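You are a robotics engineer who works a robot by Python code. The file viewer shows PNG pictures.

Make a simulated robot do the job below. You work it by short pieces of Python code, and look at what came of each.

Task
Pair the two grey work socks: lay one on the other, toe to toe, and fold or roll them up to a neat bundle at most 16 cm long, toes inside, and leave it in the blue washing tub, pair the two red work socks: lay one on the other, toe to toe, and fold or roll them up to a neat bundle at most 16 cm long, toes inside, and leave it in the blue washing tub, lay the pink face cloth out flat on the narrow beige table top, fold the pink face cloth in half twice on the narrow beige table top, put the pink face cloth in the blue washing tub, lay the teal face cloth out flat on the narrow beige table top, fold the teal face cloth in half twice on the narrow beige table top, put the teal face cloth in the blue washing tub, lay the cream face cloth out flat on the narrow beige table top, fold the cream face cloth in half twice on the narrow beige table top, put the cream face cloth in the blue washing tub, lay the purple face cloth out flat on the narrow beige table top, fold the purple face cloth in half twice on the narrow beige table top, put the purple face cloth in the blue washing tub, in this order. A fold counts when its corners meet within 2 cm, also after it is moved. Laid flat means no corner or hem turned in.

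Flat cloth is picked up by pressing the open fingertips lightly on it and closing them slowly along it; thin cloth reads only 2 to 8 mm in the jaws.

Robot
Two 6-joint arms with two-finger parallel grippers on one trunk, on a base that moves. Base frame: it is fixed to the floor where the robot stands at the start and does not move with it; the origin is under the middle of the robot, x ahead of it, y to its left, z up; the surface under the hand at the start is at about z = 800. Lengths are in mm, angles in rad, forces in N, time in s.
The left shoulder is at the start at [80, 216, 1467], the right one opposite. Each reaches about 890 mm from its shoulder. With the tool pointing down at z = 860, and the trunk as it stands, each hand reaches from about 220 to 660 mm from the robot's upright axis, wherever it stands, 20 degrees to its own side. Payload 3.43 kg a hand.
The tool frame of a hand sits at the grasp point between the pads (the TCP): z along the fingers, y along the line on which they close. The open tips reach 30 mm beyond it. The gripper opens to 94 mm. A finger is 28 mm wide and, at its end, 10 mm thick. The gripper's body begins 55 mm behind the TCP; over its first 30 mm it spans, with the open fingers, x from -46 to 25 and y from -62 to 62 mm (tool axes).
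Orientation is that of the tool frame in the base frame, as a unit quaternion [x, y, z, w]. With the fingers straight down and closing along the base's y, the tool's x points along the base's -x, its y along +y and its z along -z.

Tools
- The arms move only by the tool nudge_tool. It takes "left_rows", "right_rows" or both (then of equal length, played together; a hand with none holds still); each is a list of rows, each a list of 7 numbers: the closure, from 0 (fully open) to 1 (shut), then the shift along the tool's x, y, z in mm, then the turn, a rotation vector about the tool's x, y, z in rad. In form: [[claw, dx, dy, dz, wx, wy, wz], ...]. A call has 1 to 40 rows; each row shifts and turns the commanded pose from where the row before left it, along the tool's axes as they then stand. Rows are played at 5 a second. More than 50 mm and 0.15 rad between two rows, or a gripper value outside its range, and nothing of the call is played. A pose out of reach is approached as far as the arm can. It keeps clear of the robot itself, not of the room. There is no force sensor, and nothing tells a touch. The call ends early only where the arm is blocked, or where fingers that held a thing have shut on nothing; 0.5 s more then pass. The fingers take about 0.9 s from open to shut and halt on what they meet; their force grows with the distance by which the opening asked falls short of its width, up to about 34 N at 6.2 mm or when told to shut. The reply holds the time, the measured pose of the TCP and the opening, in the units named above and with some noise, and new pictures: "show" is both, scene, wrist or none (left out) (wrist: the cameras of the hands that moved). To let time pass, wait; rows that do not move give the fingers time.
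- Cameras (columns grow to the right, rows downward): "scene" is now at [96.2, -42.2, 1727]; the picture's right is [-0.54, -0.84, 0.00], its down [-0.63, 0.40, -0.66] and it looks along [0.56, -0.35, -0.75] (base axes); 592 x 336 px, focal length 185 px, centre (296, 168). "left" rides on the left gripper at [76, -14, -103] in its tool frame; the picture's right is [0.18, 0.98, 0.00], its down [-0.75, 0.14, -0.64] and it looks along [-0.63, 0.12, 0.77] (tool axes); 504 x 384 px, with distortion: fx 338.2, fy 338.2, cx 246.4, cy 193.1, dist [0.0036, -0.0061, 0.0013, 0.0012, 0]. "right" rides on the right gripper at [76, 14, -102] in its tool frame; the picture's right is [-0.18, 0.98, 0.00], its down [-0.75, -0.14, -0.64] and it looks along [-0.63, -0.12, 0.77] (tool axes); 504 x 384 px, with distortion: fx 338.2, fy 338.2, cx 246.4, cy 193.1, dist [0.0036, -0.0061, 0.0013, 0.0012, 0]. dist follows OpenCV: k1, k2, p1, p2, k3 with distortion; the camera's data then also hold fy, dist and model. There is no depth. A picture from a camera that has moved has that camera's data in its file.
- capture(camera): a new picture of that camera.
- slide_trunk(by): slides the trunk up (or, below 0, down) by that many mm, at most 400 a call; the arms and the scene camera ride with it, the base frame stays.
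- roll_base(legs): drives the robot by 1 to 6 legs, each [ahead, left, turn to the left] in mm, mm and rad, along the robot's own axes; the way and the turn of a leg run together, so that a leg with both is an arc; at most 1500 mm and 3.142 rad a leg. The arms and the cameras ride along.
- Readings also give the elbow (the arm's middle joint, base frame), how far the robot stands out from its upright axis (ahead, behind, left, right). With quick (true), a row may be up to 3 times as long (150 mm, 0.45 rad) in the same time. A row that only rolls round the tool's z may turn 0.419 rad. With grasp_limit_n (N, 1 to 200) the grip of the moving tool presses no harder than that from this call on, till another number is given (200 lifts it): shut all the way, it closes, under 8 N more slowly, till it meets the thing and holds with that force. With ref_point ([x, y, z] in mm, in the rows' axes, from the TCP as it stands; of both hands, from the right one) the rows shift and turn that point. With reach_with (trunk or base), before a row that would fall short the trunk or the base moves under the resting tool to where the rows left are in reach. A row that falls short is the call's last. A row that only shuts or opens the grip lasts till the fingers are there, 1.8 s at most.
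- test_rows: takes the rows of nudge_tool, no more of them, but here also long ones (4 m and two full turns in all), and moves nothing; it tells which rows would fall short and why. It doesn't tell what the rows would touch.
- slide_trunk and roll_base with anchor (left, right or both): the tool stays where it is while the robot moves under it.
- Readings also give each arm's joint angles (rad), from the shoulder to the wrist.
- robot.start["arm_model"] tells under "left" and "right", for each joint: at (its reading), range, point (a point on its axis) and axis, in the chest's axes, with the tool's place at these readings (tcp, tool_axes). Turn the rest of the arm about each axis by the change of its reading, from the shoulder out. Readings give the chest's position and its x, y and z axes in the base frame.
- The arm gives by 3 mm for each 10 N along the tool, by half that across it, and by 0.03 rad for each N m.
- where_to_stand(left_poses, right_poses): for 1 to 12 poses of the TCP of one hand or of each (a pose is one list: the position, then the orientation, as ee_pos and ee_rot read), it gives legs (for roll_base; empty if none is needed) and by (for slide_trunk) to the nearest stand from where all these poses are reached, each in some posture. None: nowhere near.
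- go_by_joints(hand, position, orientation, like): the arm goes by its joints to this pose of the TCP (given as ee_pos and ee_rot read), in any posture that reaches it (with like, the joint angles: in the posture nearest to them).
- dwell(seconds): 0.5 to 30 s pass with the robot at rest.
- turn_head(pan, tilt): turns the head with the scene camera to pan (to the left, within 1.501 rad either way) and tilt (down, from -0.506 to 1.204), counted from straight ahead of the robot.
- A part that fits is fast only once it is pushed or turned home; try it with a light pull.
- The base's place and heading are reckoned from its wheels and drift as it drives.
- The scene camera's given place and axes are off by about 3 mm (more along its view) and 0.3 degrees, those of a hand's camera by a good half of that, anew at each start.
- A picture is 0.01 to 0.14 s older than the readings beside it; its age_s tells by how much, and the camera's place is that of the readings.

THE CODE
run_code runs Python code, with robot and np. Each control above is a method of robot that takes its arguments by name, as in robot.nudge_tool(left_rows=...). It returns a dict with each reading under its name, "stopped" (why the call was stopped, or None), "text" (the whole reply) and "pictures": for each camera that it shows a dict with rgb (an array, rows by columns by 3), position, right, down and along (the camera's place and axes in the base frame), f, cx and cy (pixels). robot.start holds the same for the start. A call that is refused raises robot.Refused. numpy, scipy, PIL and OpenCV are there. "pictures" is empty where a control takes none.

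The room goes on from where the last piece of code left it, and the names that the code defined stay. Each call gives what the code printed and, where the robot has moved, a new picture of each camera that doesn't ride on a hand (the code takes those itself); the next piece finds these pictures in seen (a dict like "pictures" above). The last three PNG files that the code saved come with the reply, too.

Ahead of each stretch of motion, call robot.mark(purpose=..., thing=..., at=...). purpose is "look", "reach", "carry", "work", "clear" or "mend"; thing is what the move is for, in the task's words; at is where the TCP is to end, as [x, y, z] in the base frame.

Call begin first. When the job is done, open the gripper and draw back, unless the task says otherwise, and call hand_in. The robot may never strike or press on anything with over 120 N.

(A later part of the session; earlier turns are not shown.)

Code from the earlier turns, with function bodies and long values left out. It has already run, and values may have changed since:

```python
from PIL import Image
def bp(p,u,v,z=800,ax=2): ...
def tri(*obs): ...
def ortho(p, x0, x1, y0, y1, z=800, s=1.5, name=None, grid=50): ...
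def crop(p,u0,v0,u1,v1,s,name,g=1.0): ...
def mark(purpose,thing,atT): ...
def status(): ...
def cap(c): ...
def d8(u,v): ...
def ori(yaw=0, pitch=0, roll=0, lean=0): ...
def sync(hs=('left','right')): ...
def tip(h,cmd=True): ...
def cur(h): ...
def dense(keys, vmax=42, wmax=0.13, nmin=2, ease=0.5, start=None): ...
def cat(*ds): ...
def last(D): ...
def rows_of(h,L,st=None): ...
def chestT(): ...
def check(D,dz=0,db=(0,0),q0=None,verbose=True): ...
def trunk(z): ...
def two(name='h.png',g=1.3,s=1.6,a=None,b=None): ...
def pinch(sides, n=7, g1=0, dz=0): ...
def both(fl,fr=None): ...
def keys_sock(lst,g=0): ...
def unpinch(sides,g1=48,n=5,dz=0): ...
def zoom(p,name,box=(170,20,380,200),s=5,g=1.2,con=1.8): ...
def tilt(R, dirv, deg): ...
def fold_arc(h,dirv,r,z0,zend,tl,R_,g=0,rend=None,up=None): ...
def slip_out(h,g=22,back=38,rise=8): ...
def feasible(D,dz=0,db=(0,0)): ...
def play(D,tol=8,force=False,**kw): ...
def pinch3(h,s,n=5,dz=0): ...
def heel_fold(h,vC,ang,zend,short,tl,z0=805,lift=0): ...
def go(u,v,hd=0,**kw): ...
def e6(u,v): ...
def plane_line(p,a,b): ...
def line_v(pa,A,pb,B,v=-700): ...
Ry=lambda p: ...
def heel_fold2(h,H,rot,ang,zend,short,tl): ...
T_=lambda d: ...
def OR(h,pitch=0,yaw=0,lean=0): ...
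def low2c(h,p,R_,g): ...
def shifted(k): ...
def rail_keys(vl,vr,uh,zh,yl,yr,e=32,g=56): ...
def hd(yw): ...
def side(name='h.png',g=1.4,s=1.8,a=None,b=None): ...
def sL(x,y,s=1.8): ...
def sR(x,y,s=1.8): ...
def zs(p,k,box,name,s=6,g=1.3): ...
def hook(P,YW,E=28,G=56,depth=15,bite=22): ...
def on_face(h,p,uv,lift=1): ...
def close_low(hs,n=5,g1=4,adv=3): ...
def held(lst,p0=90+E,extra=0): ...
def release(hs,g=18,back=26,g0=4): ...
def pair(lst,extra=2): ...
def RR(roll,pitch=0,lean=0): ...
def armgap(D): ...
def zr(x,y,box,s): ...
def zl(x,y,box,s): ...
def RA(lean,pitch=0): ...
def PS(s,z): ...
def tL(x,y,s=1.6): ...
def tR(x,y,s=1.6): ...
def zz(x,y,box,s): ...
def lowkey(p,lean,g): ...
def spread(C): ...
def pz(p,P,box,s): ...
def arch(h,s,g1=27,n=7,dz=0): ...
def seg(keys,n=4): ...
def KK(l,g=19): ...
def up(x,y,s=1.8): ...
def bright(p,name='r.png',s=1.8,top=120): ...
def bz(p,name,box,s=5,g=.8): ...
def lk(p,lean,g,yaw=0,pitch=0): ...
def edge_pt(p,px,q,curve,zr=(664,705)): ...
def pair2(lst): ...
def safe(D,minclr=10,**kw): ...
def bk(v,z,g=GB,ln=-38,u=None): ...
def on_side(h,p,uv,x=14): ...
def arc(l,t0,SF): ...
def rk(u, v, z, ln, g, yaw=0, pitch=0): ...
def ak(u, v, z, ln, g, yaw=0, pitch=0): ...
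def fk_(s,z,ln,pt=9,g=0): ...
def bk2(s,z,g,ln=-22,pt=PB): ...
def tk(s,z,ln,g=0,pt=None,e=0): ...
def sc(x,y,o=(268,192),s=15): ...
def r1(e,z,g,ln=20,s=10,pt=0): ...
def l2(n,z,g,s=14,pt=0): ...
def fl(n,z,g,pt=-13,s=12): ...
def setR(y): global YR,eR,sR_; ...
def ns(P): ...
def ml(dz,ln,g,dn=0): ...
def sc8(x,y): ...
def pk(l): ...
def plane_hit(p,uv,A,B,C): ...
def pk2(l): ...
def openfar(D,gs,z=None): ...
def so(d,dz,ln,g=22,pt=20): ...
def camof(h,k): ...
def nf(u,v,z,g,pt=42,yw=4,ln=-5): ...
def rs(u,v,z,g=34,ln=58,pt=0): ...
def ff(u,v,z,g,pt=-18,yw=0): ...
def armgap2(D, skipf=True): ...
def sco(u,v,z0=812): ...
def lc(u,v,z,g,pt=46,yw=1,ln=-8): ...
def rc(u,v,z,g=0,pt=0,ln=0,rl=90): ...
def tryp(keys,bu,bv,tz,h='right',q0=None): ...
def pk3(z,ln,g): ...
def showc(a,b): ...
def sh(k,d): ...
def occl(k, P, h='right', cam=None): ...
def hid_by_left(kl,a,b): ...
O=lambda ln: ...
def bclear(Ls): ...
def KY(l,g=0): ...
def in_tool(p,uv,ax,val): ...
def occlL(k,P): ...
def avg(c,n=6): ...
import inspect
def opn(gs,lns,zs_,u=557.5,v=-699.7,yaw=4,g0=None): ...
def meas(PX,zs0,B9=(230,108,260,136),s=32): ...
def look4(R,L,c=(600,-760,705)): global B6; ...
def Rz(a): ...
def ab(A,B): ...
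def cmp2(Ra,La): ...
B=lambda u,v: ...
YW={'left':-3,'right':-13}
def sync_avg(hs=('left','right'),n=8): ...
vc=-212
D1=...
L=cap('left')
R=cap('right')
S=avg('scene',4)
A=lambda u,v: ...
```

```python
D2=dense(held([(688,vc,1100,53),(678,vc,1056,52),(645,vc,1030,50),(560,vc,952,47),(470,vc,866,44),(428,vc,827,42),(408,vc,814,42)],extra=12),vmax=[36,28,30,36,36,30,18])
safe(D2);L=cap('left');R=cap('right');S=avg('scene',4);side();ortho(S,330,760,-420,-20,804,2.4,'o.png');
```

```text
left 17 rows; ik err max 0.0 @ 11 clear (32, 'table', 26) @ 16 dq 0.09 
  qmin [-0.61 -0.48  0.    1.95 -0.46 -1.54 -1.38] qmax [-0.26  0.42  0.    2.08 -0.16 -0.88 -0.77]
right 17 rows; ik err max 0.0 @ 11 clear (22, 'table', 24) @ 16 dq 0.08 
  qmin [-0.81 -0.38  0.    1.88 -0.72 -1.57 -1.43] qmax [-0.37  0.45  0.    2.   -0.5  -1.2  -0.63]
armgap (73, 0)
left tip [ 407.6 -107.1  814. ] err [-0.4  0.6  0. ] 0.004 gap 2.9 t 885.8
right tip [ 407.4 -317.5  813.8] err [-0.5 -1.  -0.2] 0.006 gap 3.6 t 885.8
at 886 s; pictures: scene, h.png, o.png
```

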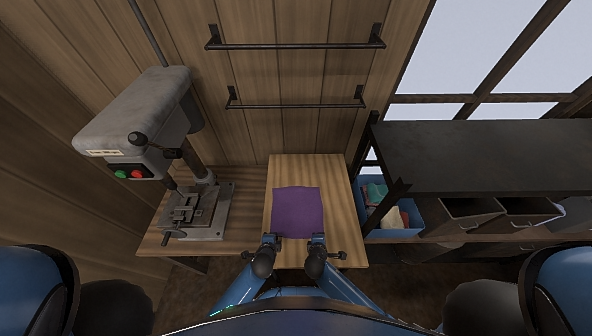

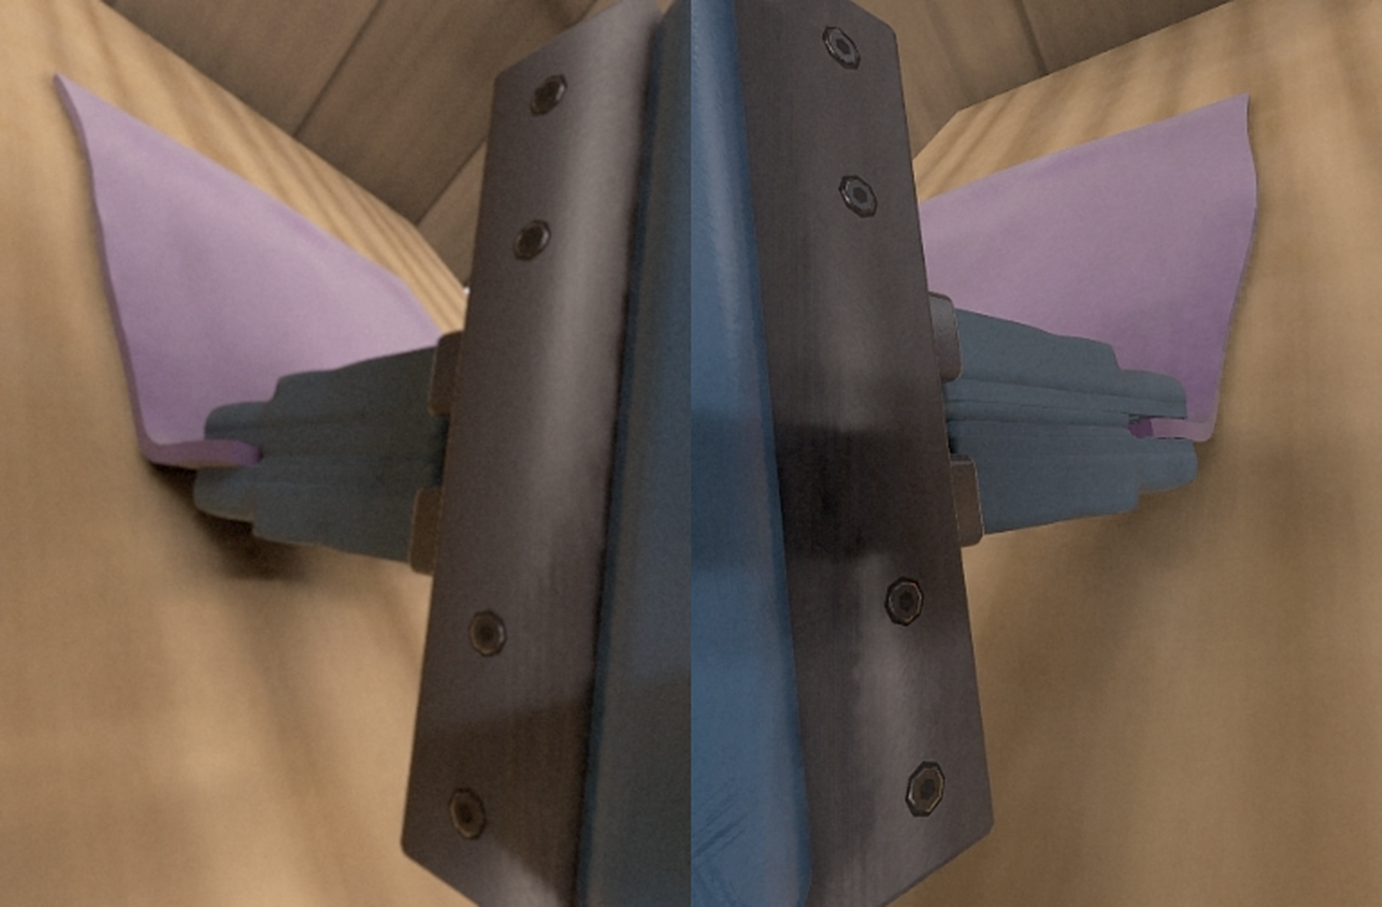

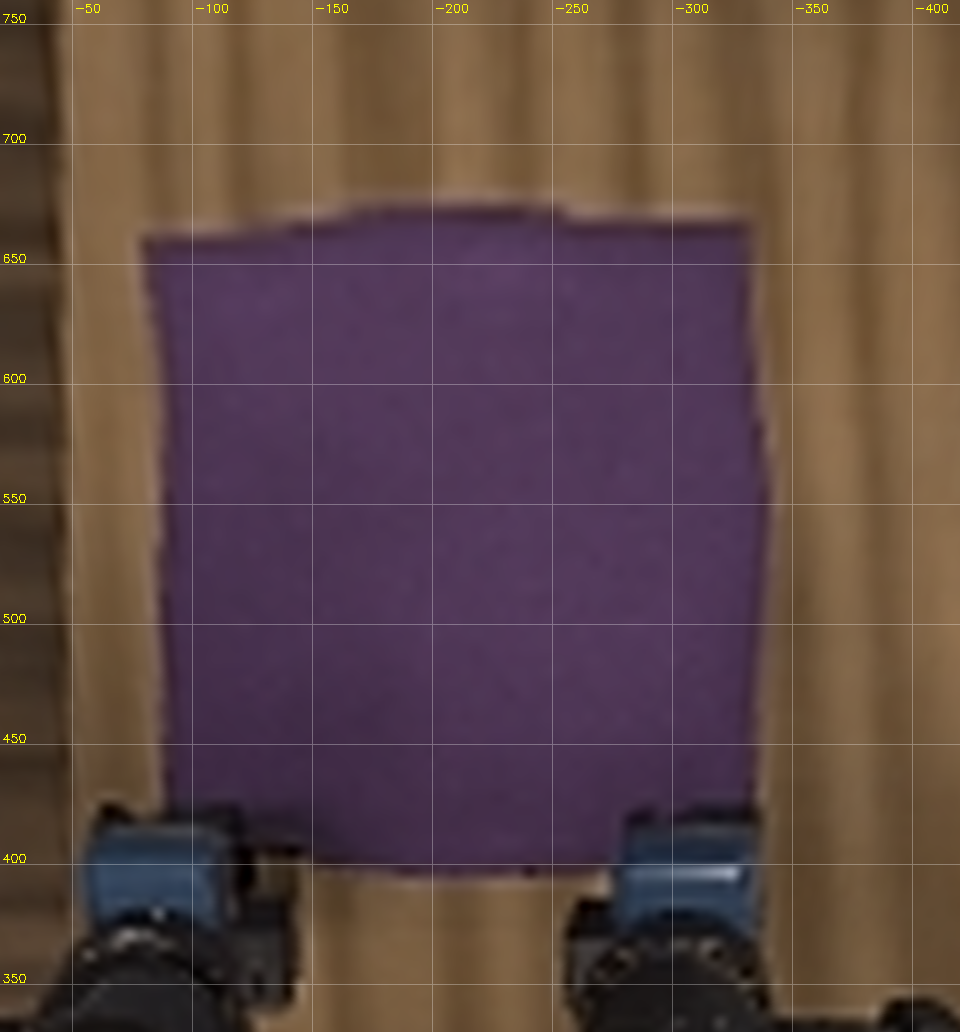

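```python
mark('clear','purple face cloth',(408,-316,932))
D=release(YW)
D=cat(D,dense({'left':[((388,-110,865),OR('left',36,-2),32),((420,-112,905),OR('left',24,0),50)],'right':[((388,-316,865),OR('right',36,-8),32),((420,-316,905),OR('right',24,-2),50)]},start=last(D),vmax=34))
safe(D);L=avg('left',4);R=avg('right',4);S=avg('scene',8);side();ortho(S,330,760,-420,-20,804,2.4,'o.png')
Image.fromarray(np.hstack([ortho(L,360,720,-230,-50,804,2.6),ortho(R,360,720,-390,-210,804,2.6)])).save('o2.png')
Lf,Rf,Sf=L,R,S
```

```text
left 10 rows; ik err max 0.0 @ 2 clear (35, 'table', 26) @ 0 dq 0.22 
  qmin [-0.68 -0.53  0.    1.97 -0.5  -1.6  -1.12] qmax [-0.49 -0.26  0.    2.23 -0.19 -0.89 -0.71]
right 10 rows; ik err max 0.0 @ 7 clear (25, 'table', 24) @ 0 dq 0.24 
  qmin [-0.91 -0.45  0.    1.89 -0.73 -1.6  -1.11] qmax [-0.47 -0.27  0.    2.24 -0.2  -1.21 -0.56]
armgap (73, 4)
left tip [ 420.8 -112.4  904.3] err [ 0.7 -0.3 -0.7] 0.003 gap 50.0 t 888.9
right tip [ 421.1 -317.2  904.3] err [ 1.1 -1.3 -0.7] 0.003 gap 50.4 t 888.9
at 889 s; pictures: scene, h.png, o.png, o2.png
```

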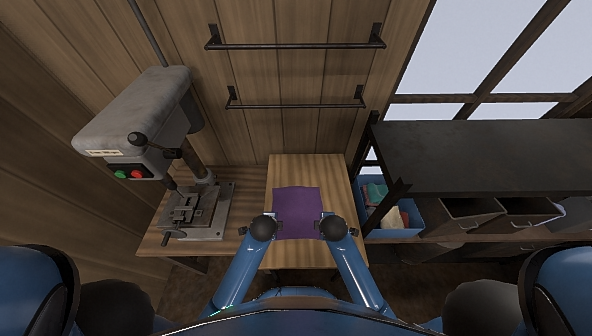

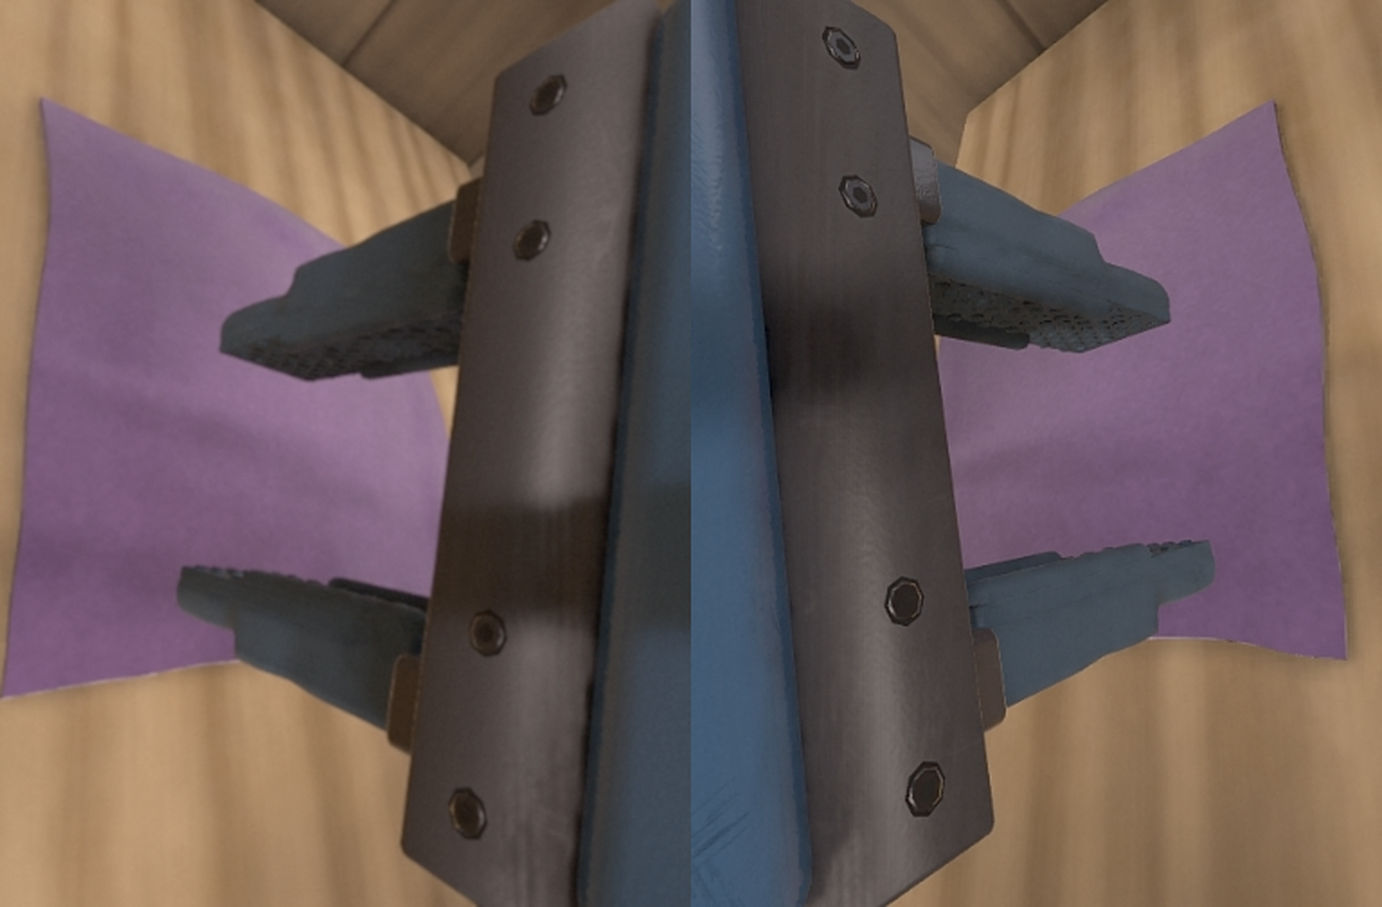

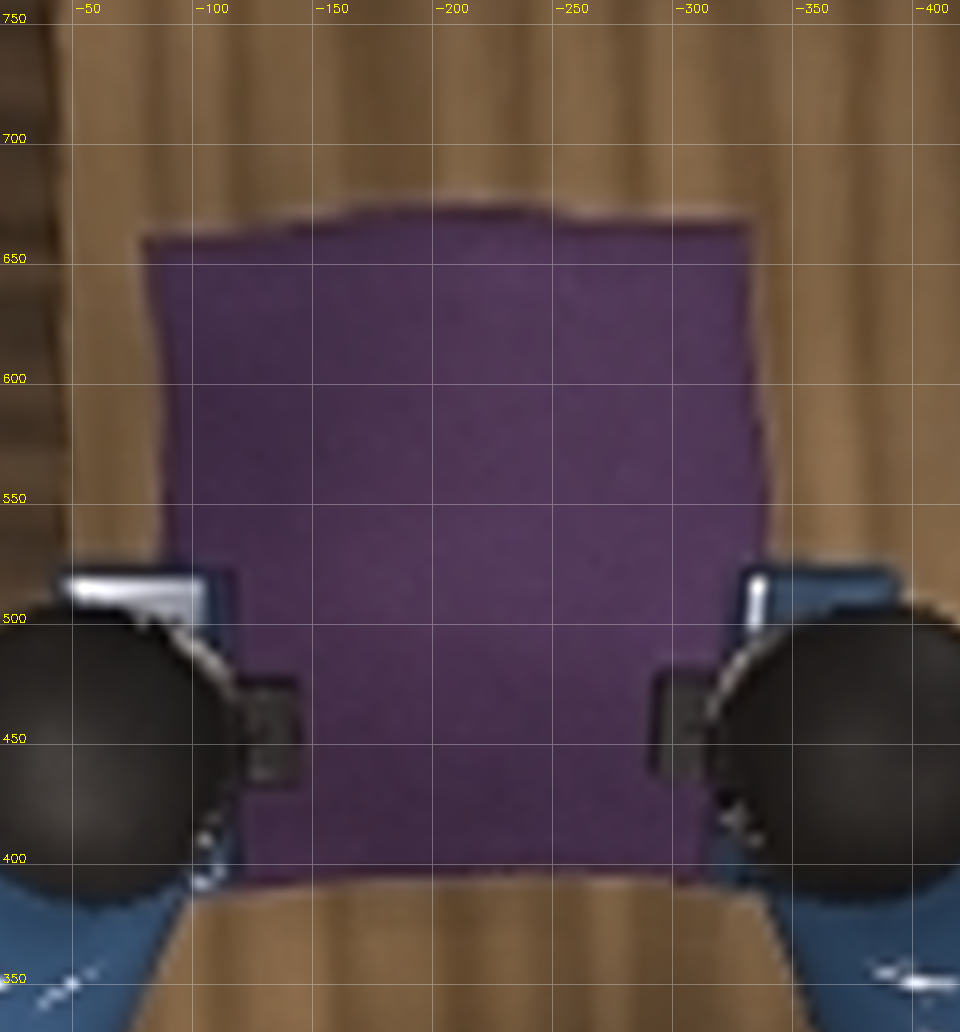

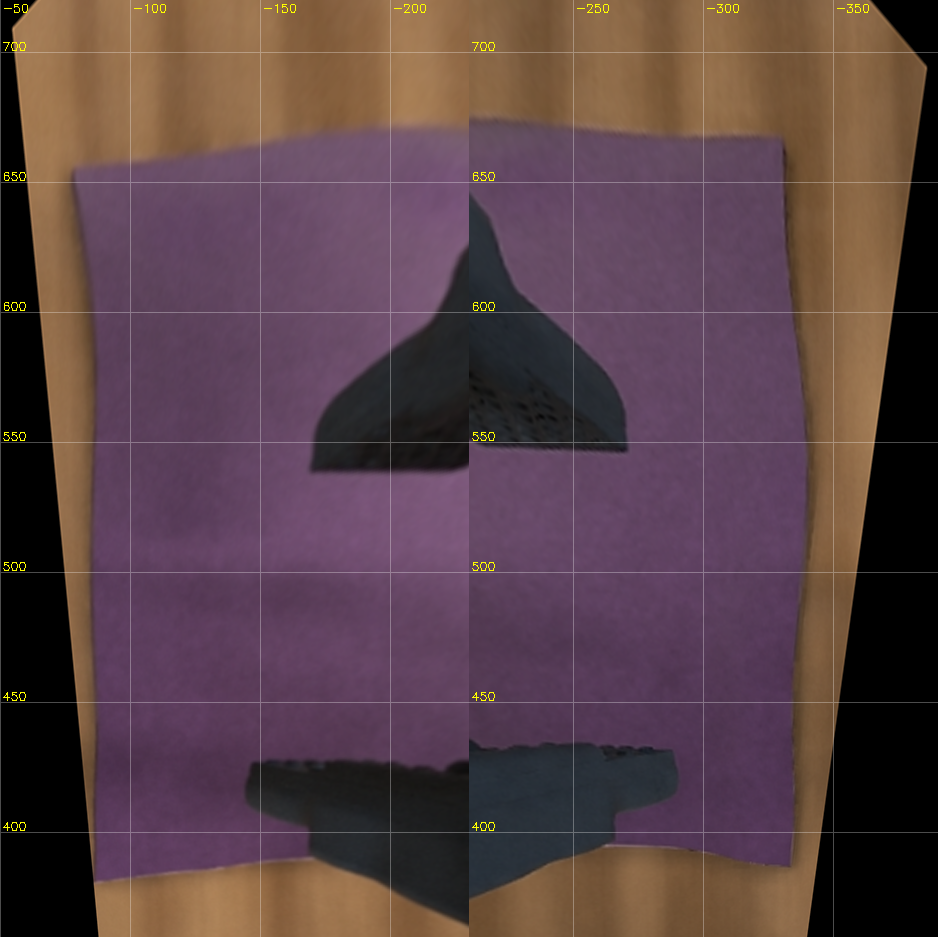

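```python
print('FL',bp(L,*sL(41,97),804).round(1),'FR',bp(R,*sR(1274,100),804).round(1),'NR',bp(R,*sR(1346,659),804).round(1),'NL',bp(L,*sL(1,696),804).round(1))
cl=np.array([519.0,-111,799.2]);cr=np.array([526.3,-314,800.2]);yw=2.1;OL,ORr=OR('left',0,yw),OR('right',0,yw);g=50
mark('reach','purple face cloth',cr+[0,0,30])
D=dense({'left':[(cl+(-10,0,32),OR('left',3,yw),g),(cl+(0,0,10),OL,g),(cl,OL,g)],'right':[(cr+(-10,0,32),OR('right',3,yw),g),(cr+(0,0,10),ORr,g),(cr,ORr,g)]},vmax=[38,20,9]);safe(D)
La=avg('left',3);Ra=avg('right',3);Sa=cap('scene');L,R=La,Ra;side()
Image.fromarray(np.hstack([ortho(L,380,700,-230,-50,804,3),ortho(R,380,700,-390,-210,804,3)])).save('o2.png')
```

```text
FL [654.9 -77.9 804. ] FR [ 665.6 -330.9  804. ] NR [ 386.9 -333.3  804. ] NL [381.4 -86.1 804. ]
left 7 rows; ik err max 0.0 @ 2 clear (82, 'table', 20) @ 6 dq 0.18 
  qmin [-0.44 -0.18  0.    1.45 -0.15 -1.74 -1.26] qmax [-0.28  0.21  0.    2.14 -0.   -1.65 -1.16]
right 7 rows; ik err max 0.0 @ 2 clear (83, 'table', 20) @ 6 dq 0.19 
  qmin [-0.41 -0.18  0.    1.43 -0.14 -1.73 -1.35] qmax [-0.26  0.22  0.    2.15 -0.   -1.65 -1.18]
armgap (105, 0)
left tip [ 519.3 -111.1  803.6] err [ 0.2 -0.1  4.4] 0.003 gap 50.0 t 890.6
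right tip [ 527.9 -315.7  803.8] err [ 1.4 -1.6  3.6] 0.006 gap 50.4 t 890.6
at 891 s; pictures: scene, h.png, o2.png
```

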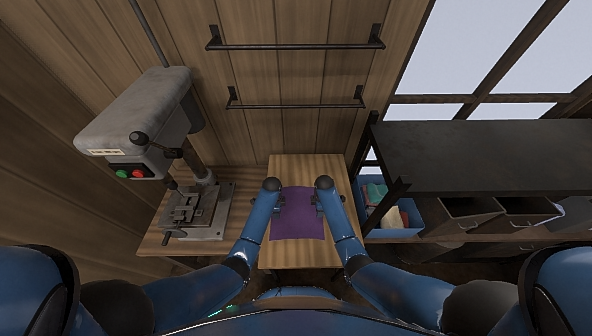

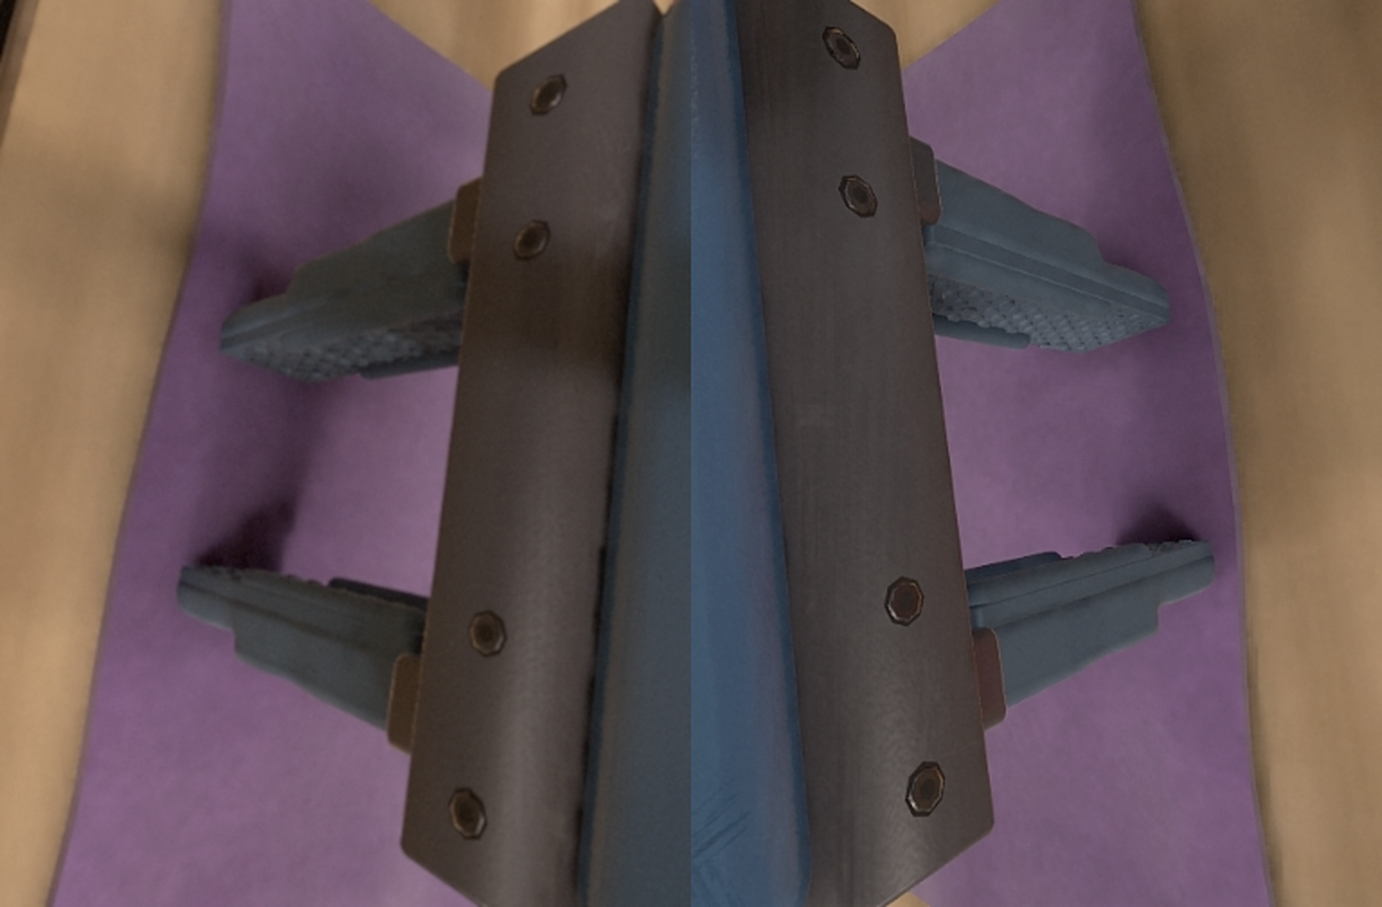

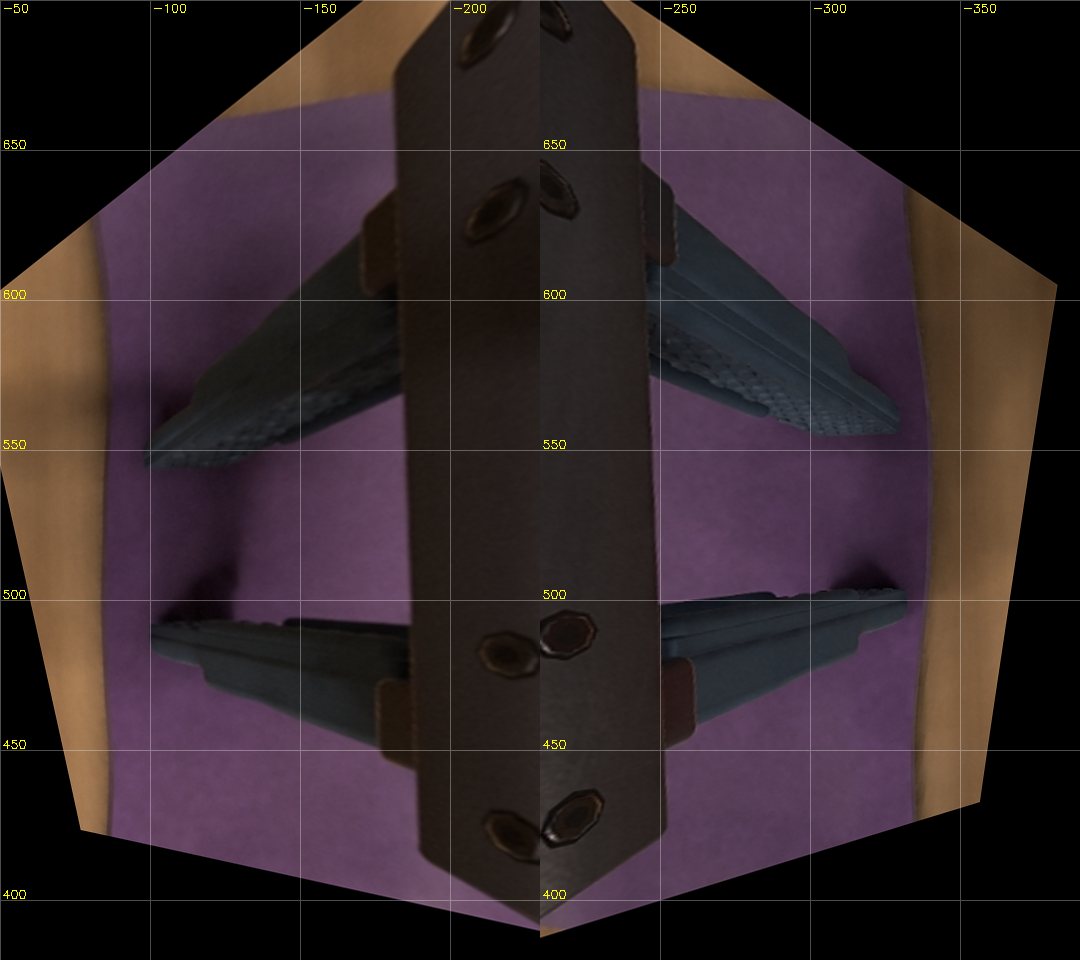

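```python
cr=np.array([523.9,-313.6,800.4]);ORr=OR('right',0,1.9)
D={'right':[(cur('right')[0]+[0,0,5],ORr,50),(cr+[1.2,0,7.5],ORr,50),(cr+[0,0,7],ORr,50),(cr+[0,0,3.5],ORr,50),(cr,ORr,50)]}
safe(D);Ra=avg('right',3)
print([bp(Ra,*sR(*q),804).round(1) for q in((1169,322),(1210,541))])
play(pinch({'left':0,'right':0},n=7,dz=.3))
L=avg('left',3);R=avg('right',3);S=avg('scene',4);side()
Image.fromarray(np.hstack([ortho(Sa,370,700,-370,-50,804,2.2),ortho(S,370,700,-370,-50,804,2.2)])).save('o.png')
Image.fromarray(np.hstack([ortho(L,380,700,-230,-50,804,3),ortho(R,380,700,-390,-210,804,3)])).save('o2.png')
```

```text
right 5 rows; ik err max 0.0 @ 4 clear (83, 'table', 20) @ 4 dq 0.01 
  qmin [-0.26  0.22  0.    1.43  0.   -1.68 -1.35] qmax [-0.25  0.23  0.    1.45  0.   -1.65 -1.35]
armgap (106, 4)
right tip [ 524.6 -314.9  803.8] err [ 0.6 -1.2  3.4] 0.007 gap 50.4 t 891.8
[array([ 552.5, -328.5,  804. ]), array([ 500.1, -331.1,  804. ])]
left tip [ 520.1 -111.7  803.6] err [ 0.9 -0.6  4.1] 0.007 gap 4.7 t 900.8
right tip [ 525.3 -314.5  803.8] err [ 1.2 -0.8  3.1] 0.009 gap 6.1 t 900.8
at 901 s; pictures: scene, h.png, o.png, o2.png
```

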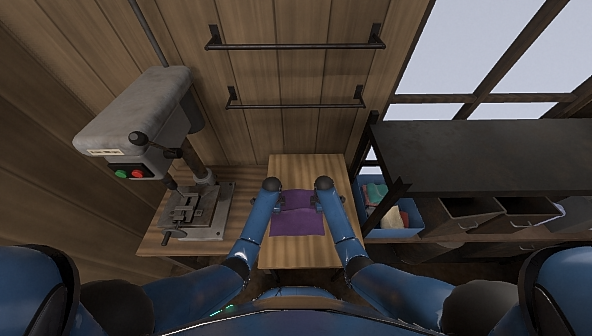

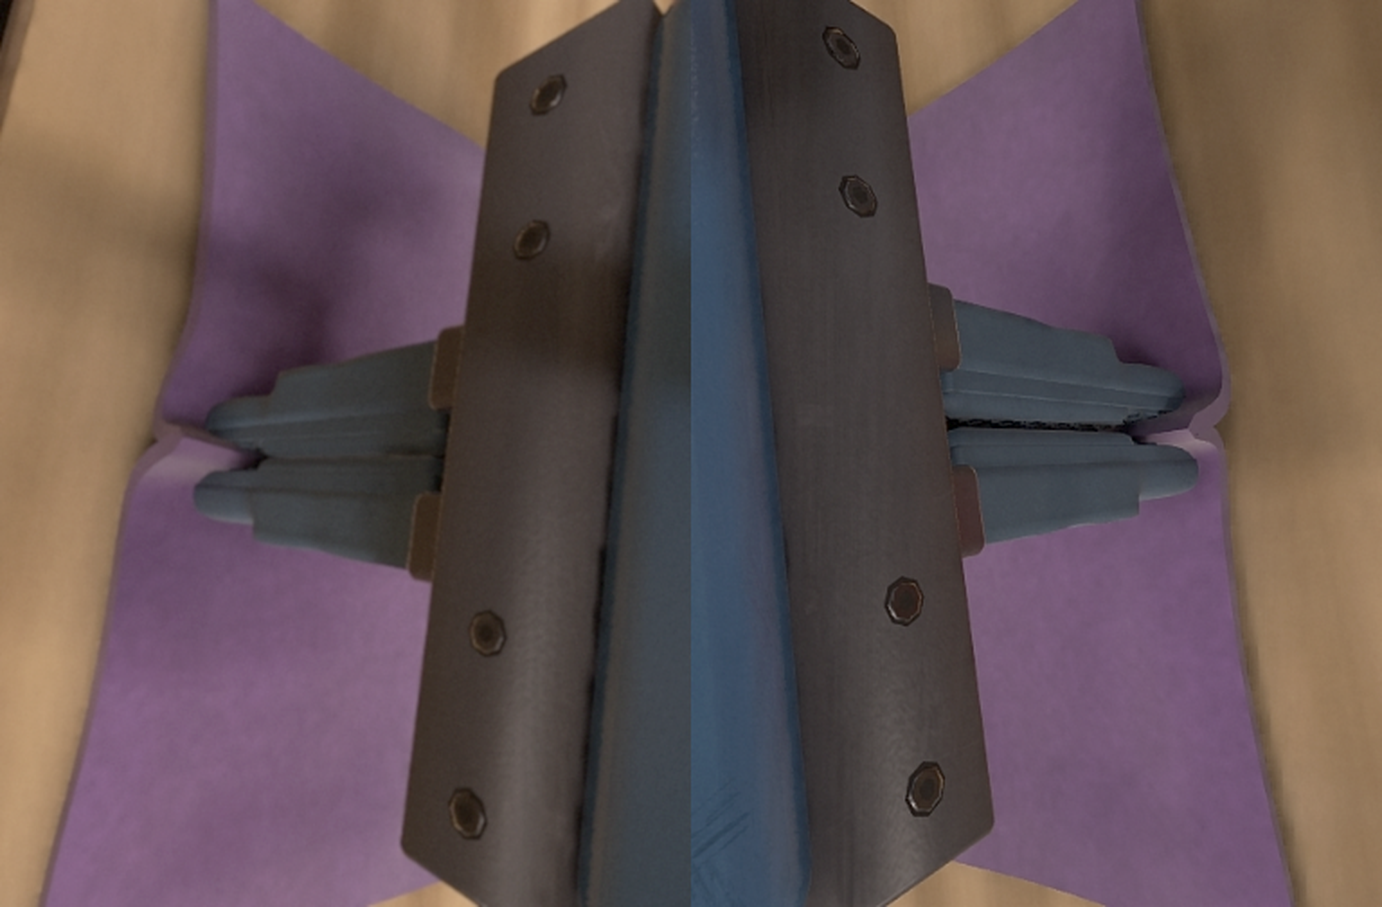

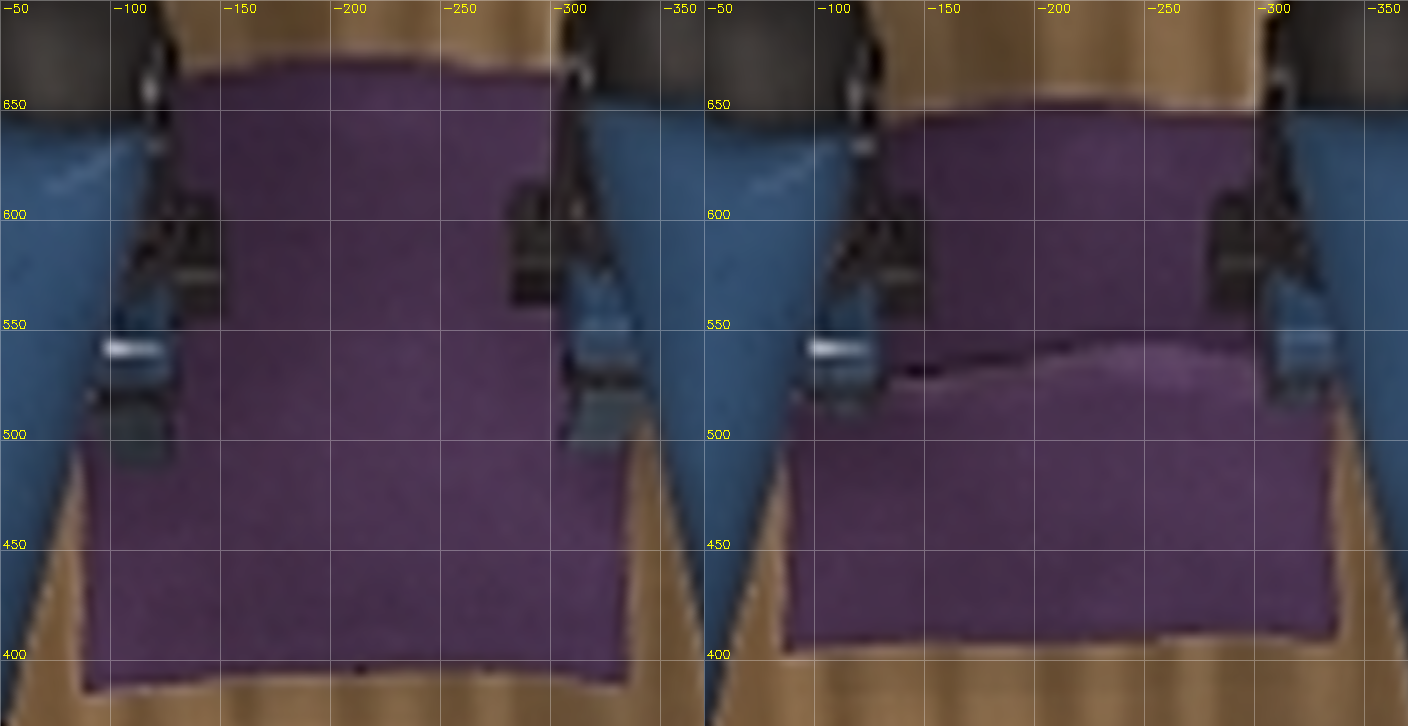

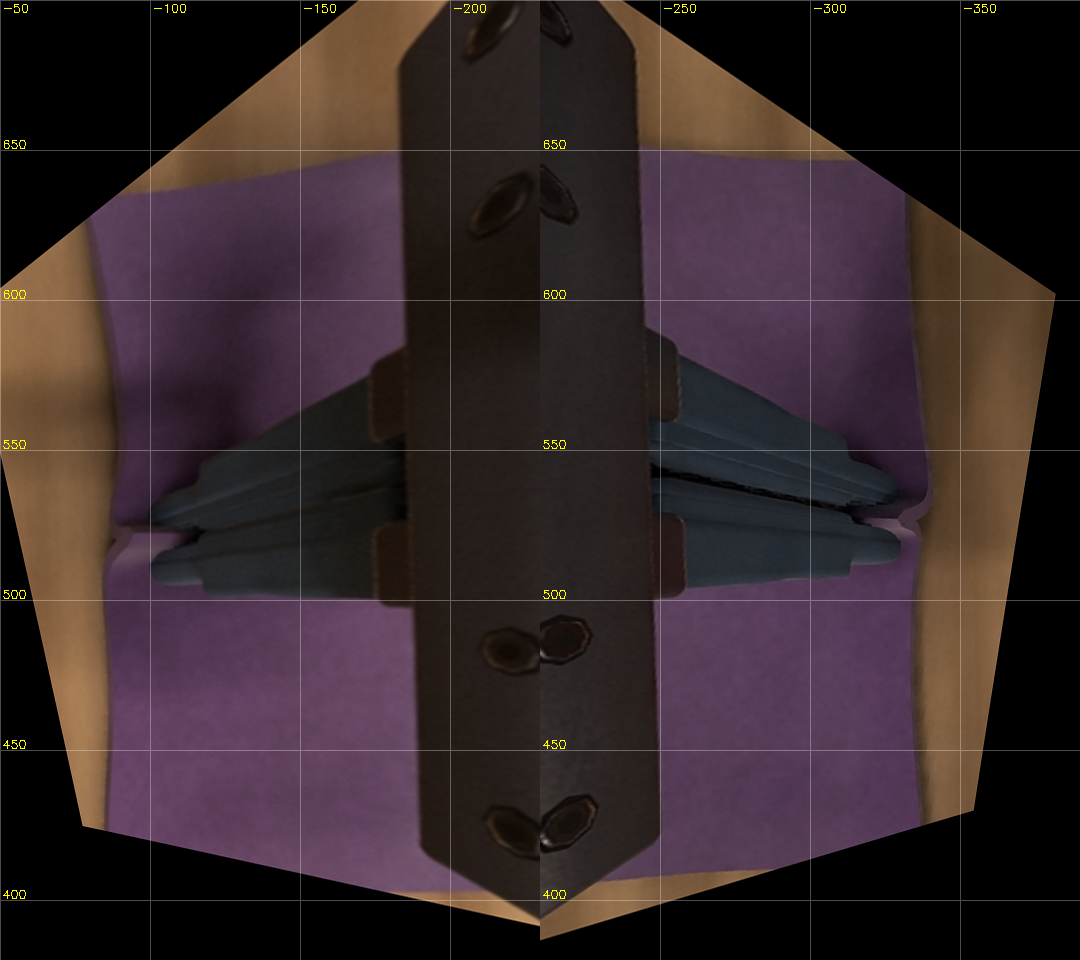

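```python
status()
tl_,tr_=tip('left'),tip('right');sp=np.linalg.norm((tl_-tr_)[:2])+2;print(tl_,tr_,sp)
vl=-53
D1=dense(pair2([(533,-106,850,3,1.6),(550,-81,918,10,1.2),(560,vl,946,14,.8)]),vmax=28)
mark('work','purple face cloth',(395,-258,836))
safe(D1);L=avg('left',3);R=avg('right',3);S=avg('scene',6);side();crop(S,240,150,350,260,8,'c.png',1.3)
```

```text
t 900.8 base [  25. -213.] 0.003 chest z 1390.1
left [ 519.9 -111.6  833.6] z [ 0.01 -0.   -1.  ] y [1.   0.04 0.01] gap 4.7 q [-0.278, 0.213, 0.0, 1.456, 0.0, -1.663, -1.258] elb [ 212.  -24. 1044.]
right [ 525.1 -314.4  833.8] z [ 0.01 -0.   -1.  ] y [-1.   -0.03 -0.01] gap 6.1 q [-0.257, 0.22, 0.0, 1.447, -0.002, -1.663, -1.34] elb [ 216. -395. 1045.]
[ 519.  -111.   799.5] [ 523.9 -313.6  800.7] 204.65924602642735
left 7 rows; ik err max 0.0 @ 1 clear (96, 'table', 26) @ 0 dq 0.08 
  qmin [-0.27  0.21  0.    1.48 -0.04 -1.86 -1.42] qmax [-0.15  0.21  0.    1.89 -0.   -1.69 -1.26]
right 7 rows; ik err max 0.0 @ 1 clear (97, 'table', 30) @ 0 dq 0.08 
  qmin [-0.39  0.22  0.    1.48 -0.09 -1.85 -1.34] qmax [-0.26  0.29  0.    1.78 -0.   -1.69 -1.23]
armgap (107, 0)
left tip [557.1 -53.3 945.8] err [-1.4 -0.3  0.4] 0.002 gap 4.7 t 903.4
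right tip [ 561.  -259.3  946. ] err [-0.3 -1.5 -0.6] 0.006 gap 4.7 t 903.4
at 904 s; pictures: scene, h.png, c.png
```

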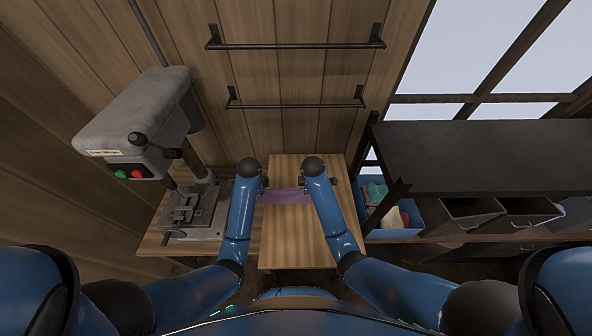

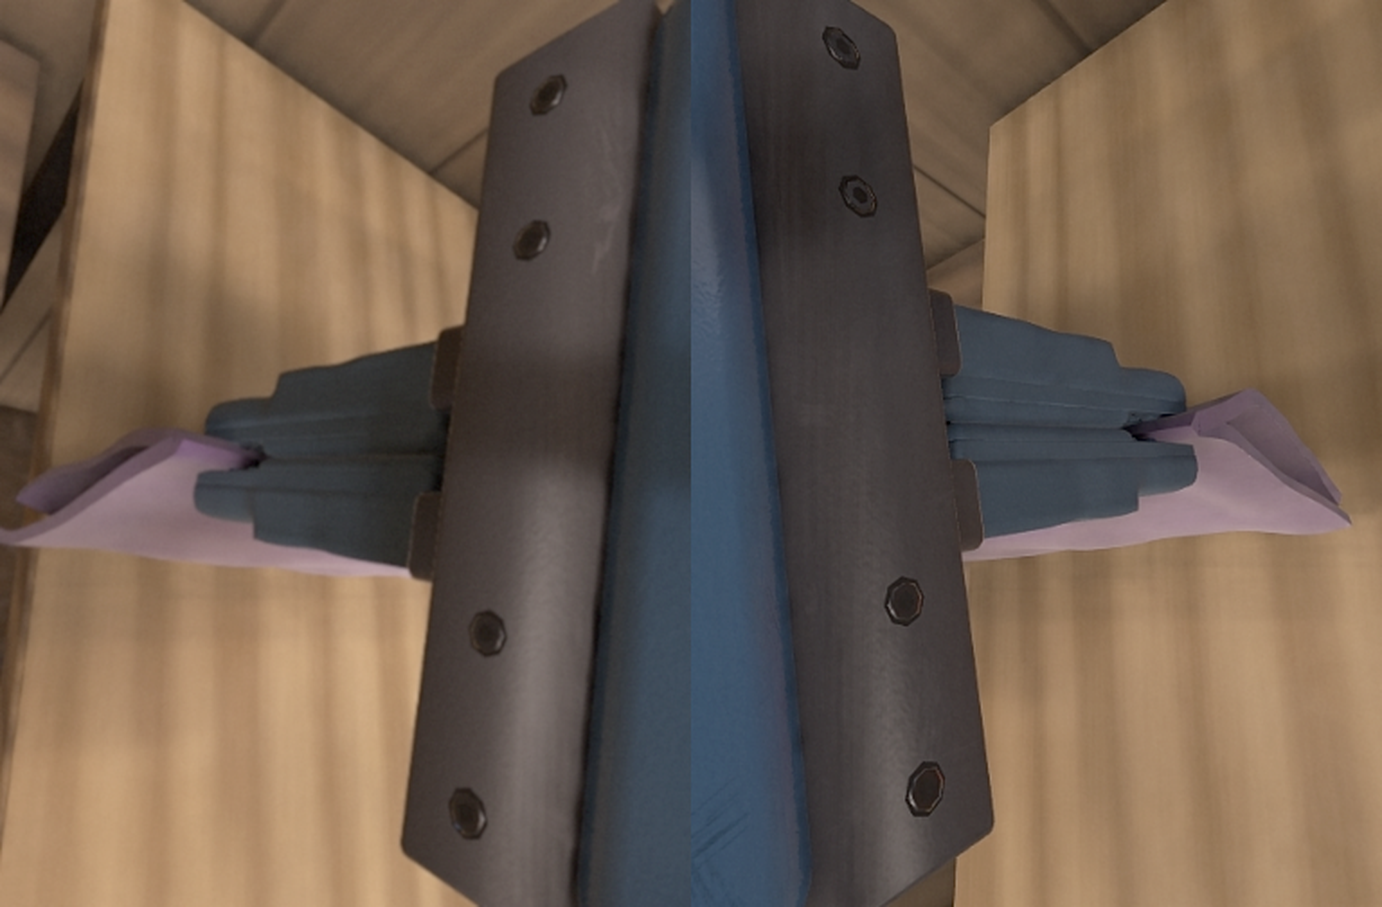

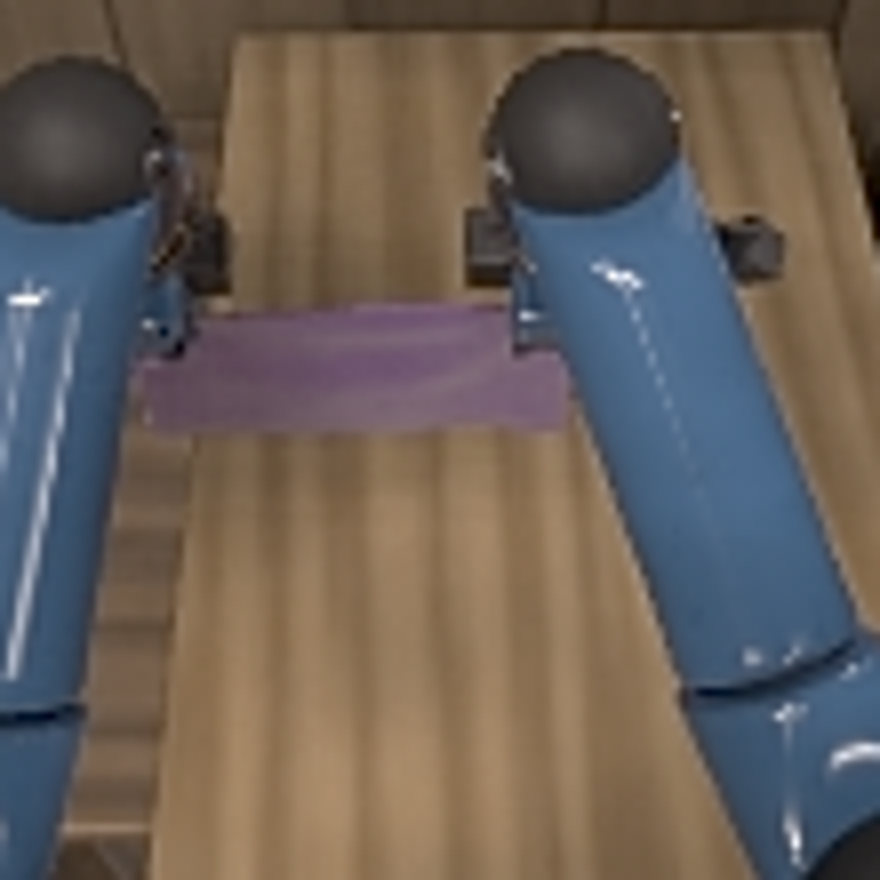

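```python
A=lambda u,v:(240+(u+.5)/8-.5,150+(v+.5)/8-.5)
print('NR',tri((R,*sR(1351,522)),(S,*A(566,430))))
print('NL',tri((L,*sL(-10,545)),(S,*A(150,428))))
for z in(818,825,832): print(z,'FR',bp(R,*sR(1341,502),z).round(),'FL',bp(L,*sL(17,499),z).round(),'mid hem',bp(S,*A(340,432),z).round(),bp(R,*sR(1050,552),z).round(),bp(L,*sL(300,572),z).round())
print('table edge',[bp(L,*sL(*q),800).round(1) for q in((101,10),(70,260),(40,480),(15,740))])
```

```text
NR (array([ 557.07603708, -278.74504803,  826.74463181]), [array([ 0.6, -0.9]), array([-0.1, -0.1])])
NL (array([551.15008502, -23.81190923, 833.95844983]), [array([3.5, 4.5]), array([-0.5,  0.5])])
818 FR [ 567. -274.  818.] FL [570. -31. 818.] mid hem [ 560. -140.  818.] [ 556. -127.  818.] [ 553. -167.  818.]
825 FR [ 566. -275.  825.] FL [568. -30. 825.] mid hem [ 556. -141.  825.] [ 555. -133.  825.] [ 552. -162.  825.]
832 FR [ 564. -277.  832.] FL [567. -28. 832.] mid hem [ 552. -141.  832.] [ 554. -139.  832.] [ 551. -156.  832.]
table edge [array([853.3, -37.2, 800. ]), array([692.4, -41.1, 800. ]), array([583.5, -42.5, 800. ]), array([482.1, -47.2, 800. ])]
at 904 s; pictures: none, as the robot has not moved
```

```python
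vl=-48
D2=dense(pair2([(564,vl,920,15,.8),(540,vl,909,21,.8),(513,vl,891,27,.8)]),vmax=[16,20,22])
safe(D2);L=avg('left',3);R=avg('right',3);S=avg('scene',6);side();crop(S,240,150,350,260,8,'c.png',1.3)
```

```text
left 6 rows; ik err max 0.0 @ 3 clear (129, 'lever', 15) @ 0 dq 0.1 
  qmin [-0.19 -0.12  0.    1.85 -0.09 -1.83 -1.43] qmax [-0.14  0.2   0.    2.04 -0.04 -1.46 -1.38]
right 6 rows; ik err max 0.0 @ 3 clear (137, 'table', 24) @ 5 dq 0.1 
  qmin [-0.51 -0.    0.    1.74 -0.22 -1.82 -1.22] qmax [-0.4   0.28  0.    1.92 -0.09 -1.5  -1.1 ]
armgap (109, 0)
left tip [510.  -48.1 890.6] err [-1.5 -0.2  0.3] 0.003 gap 4.7 t 905.6
right tip [ 514.  -253.6  891.4] err [-0.5 -1.  -0.2] 0.002 gap 4.7 t 905.6
at 906 s; pictures: scene, h.png, c.png
```

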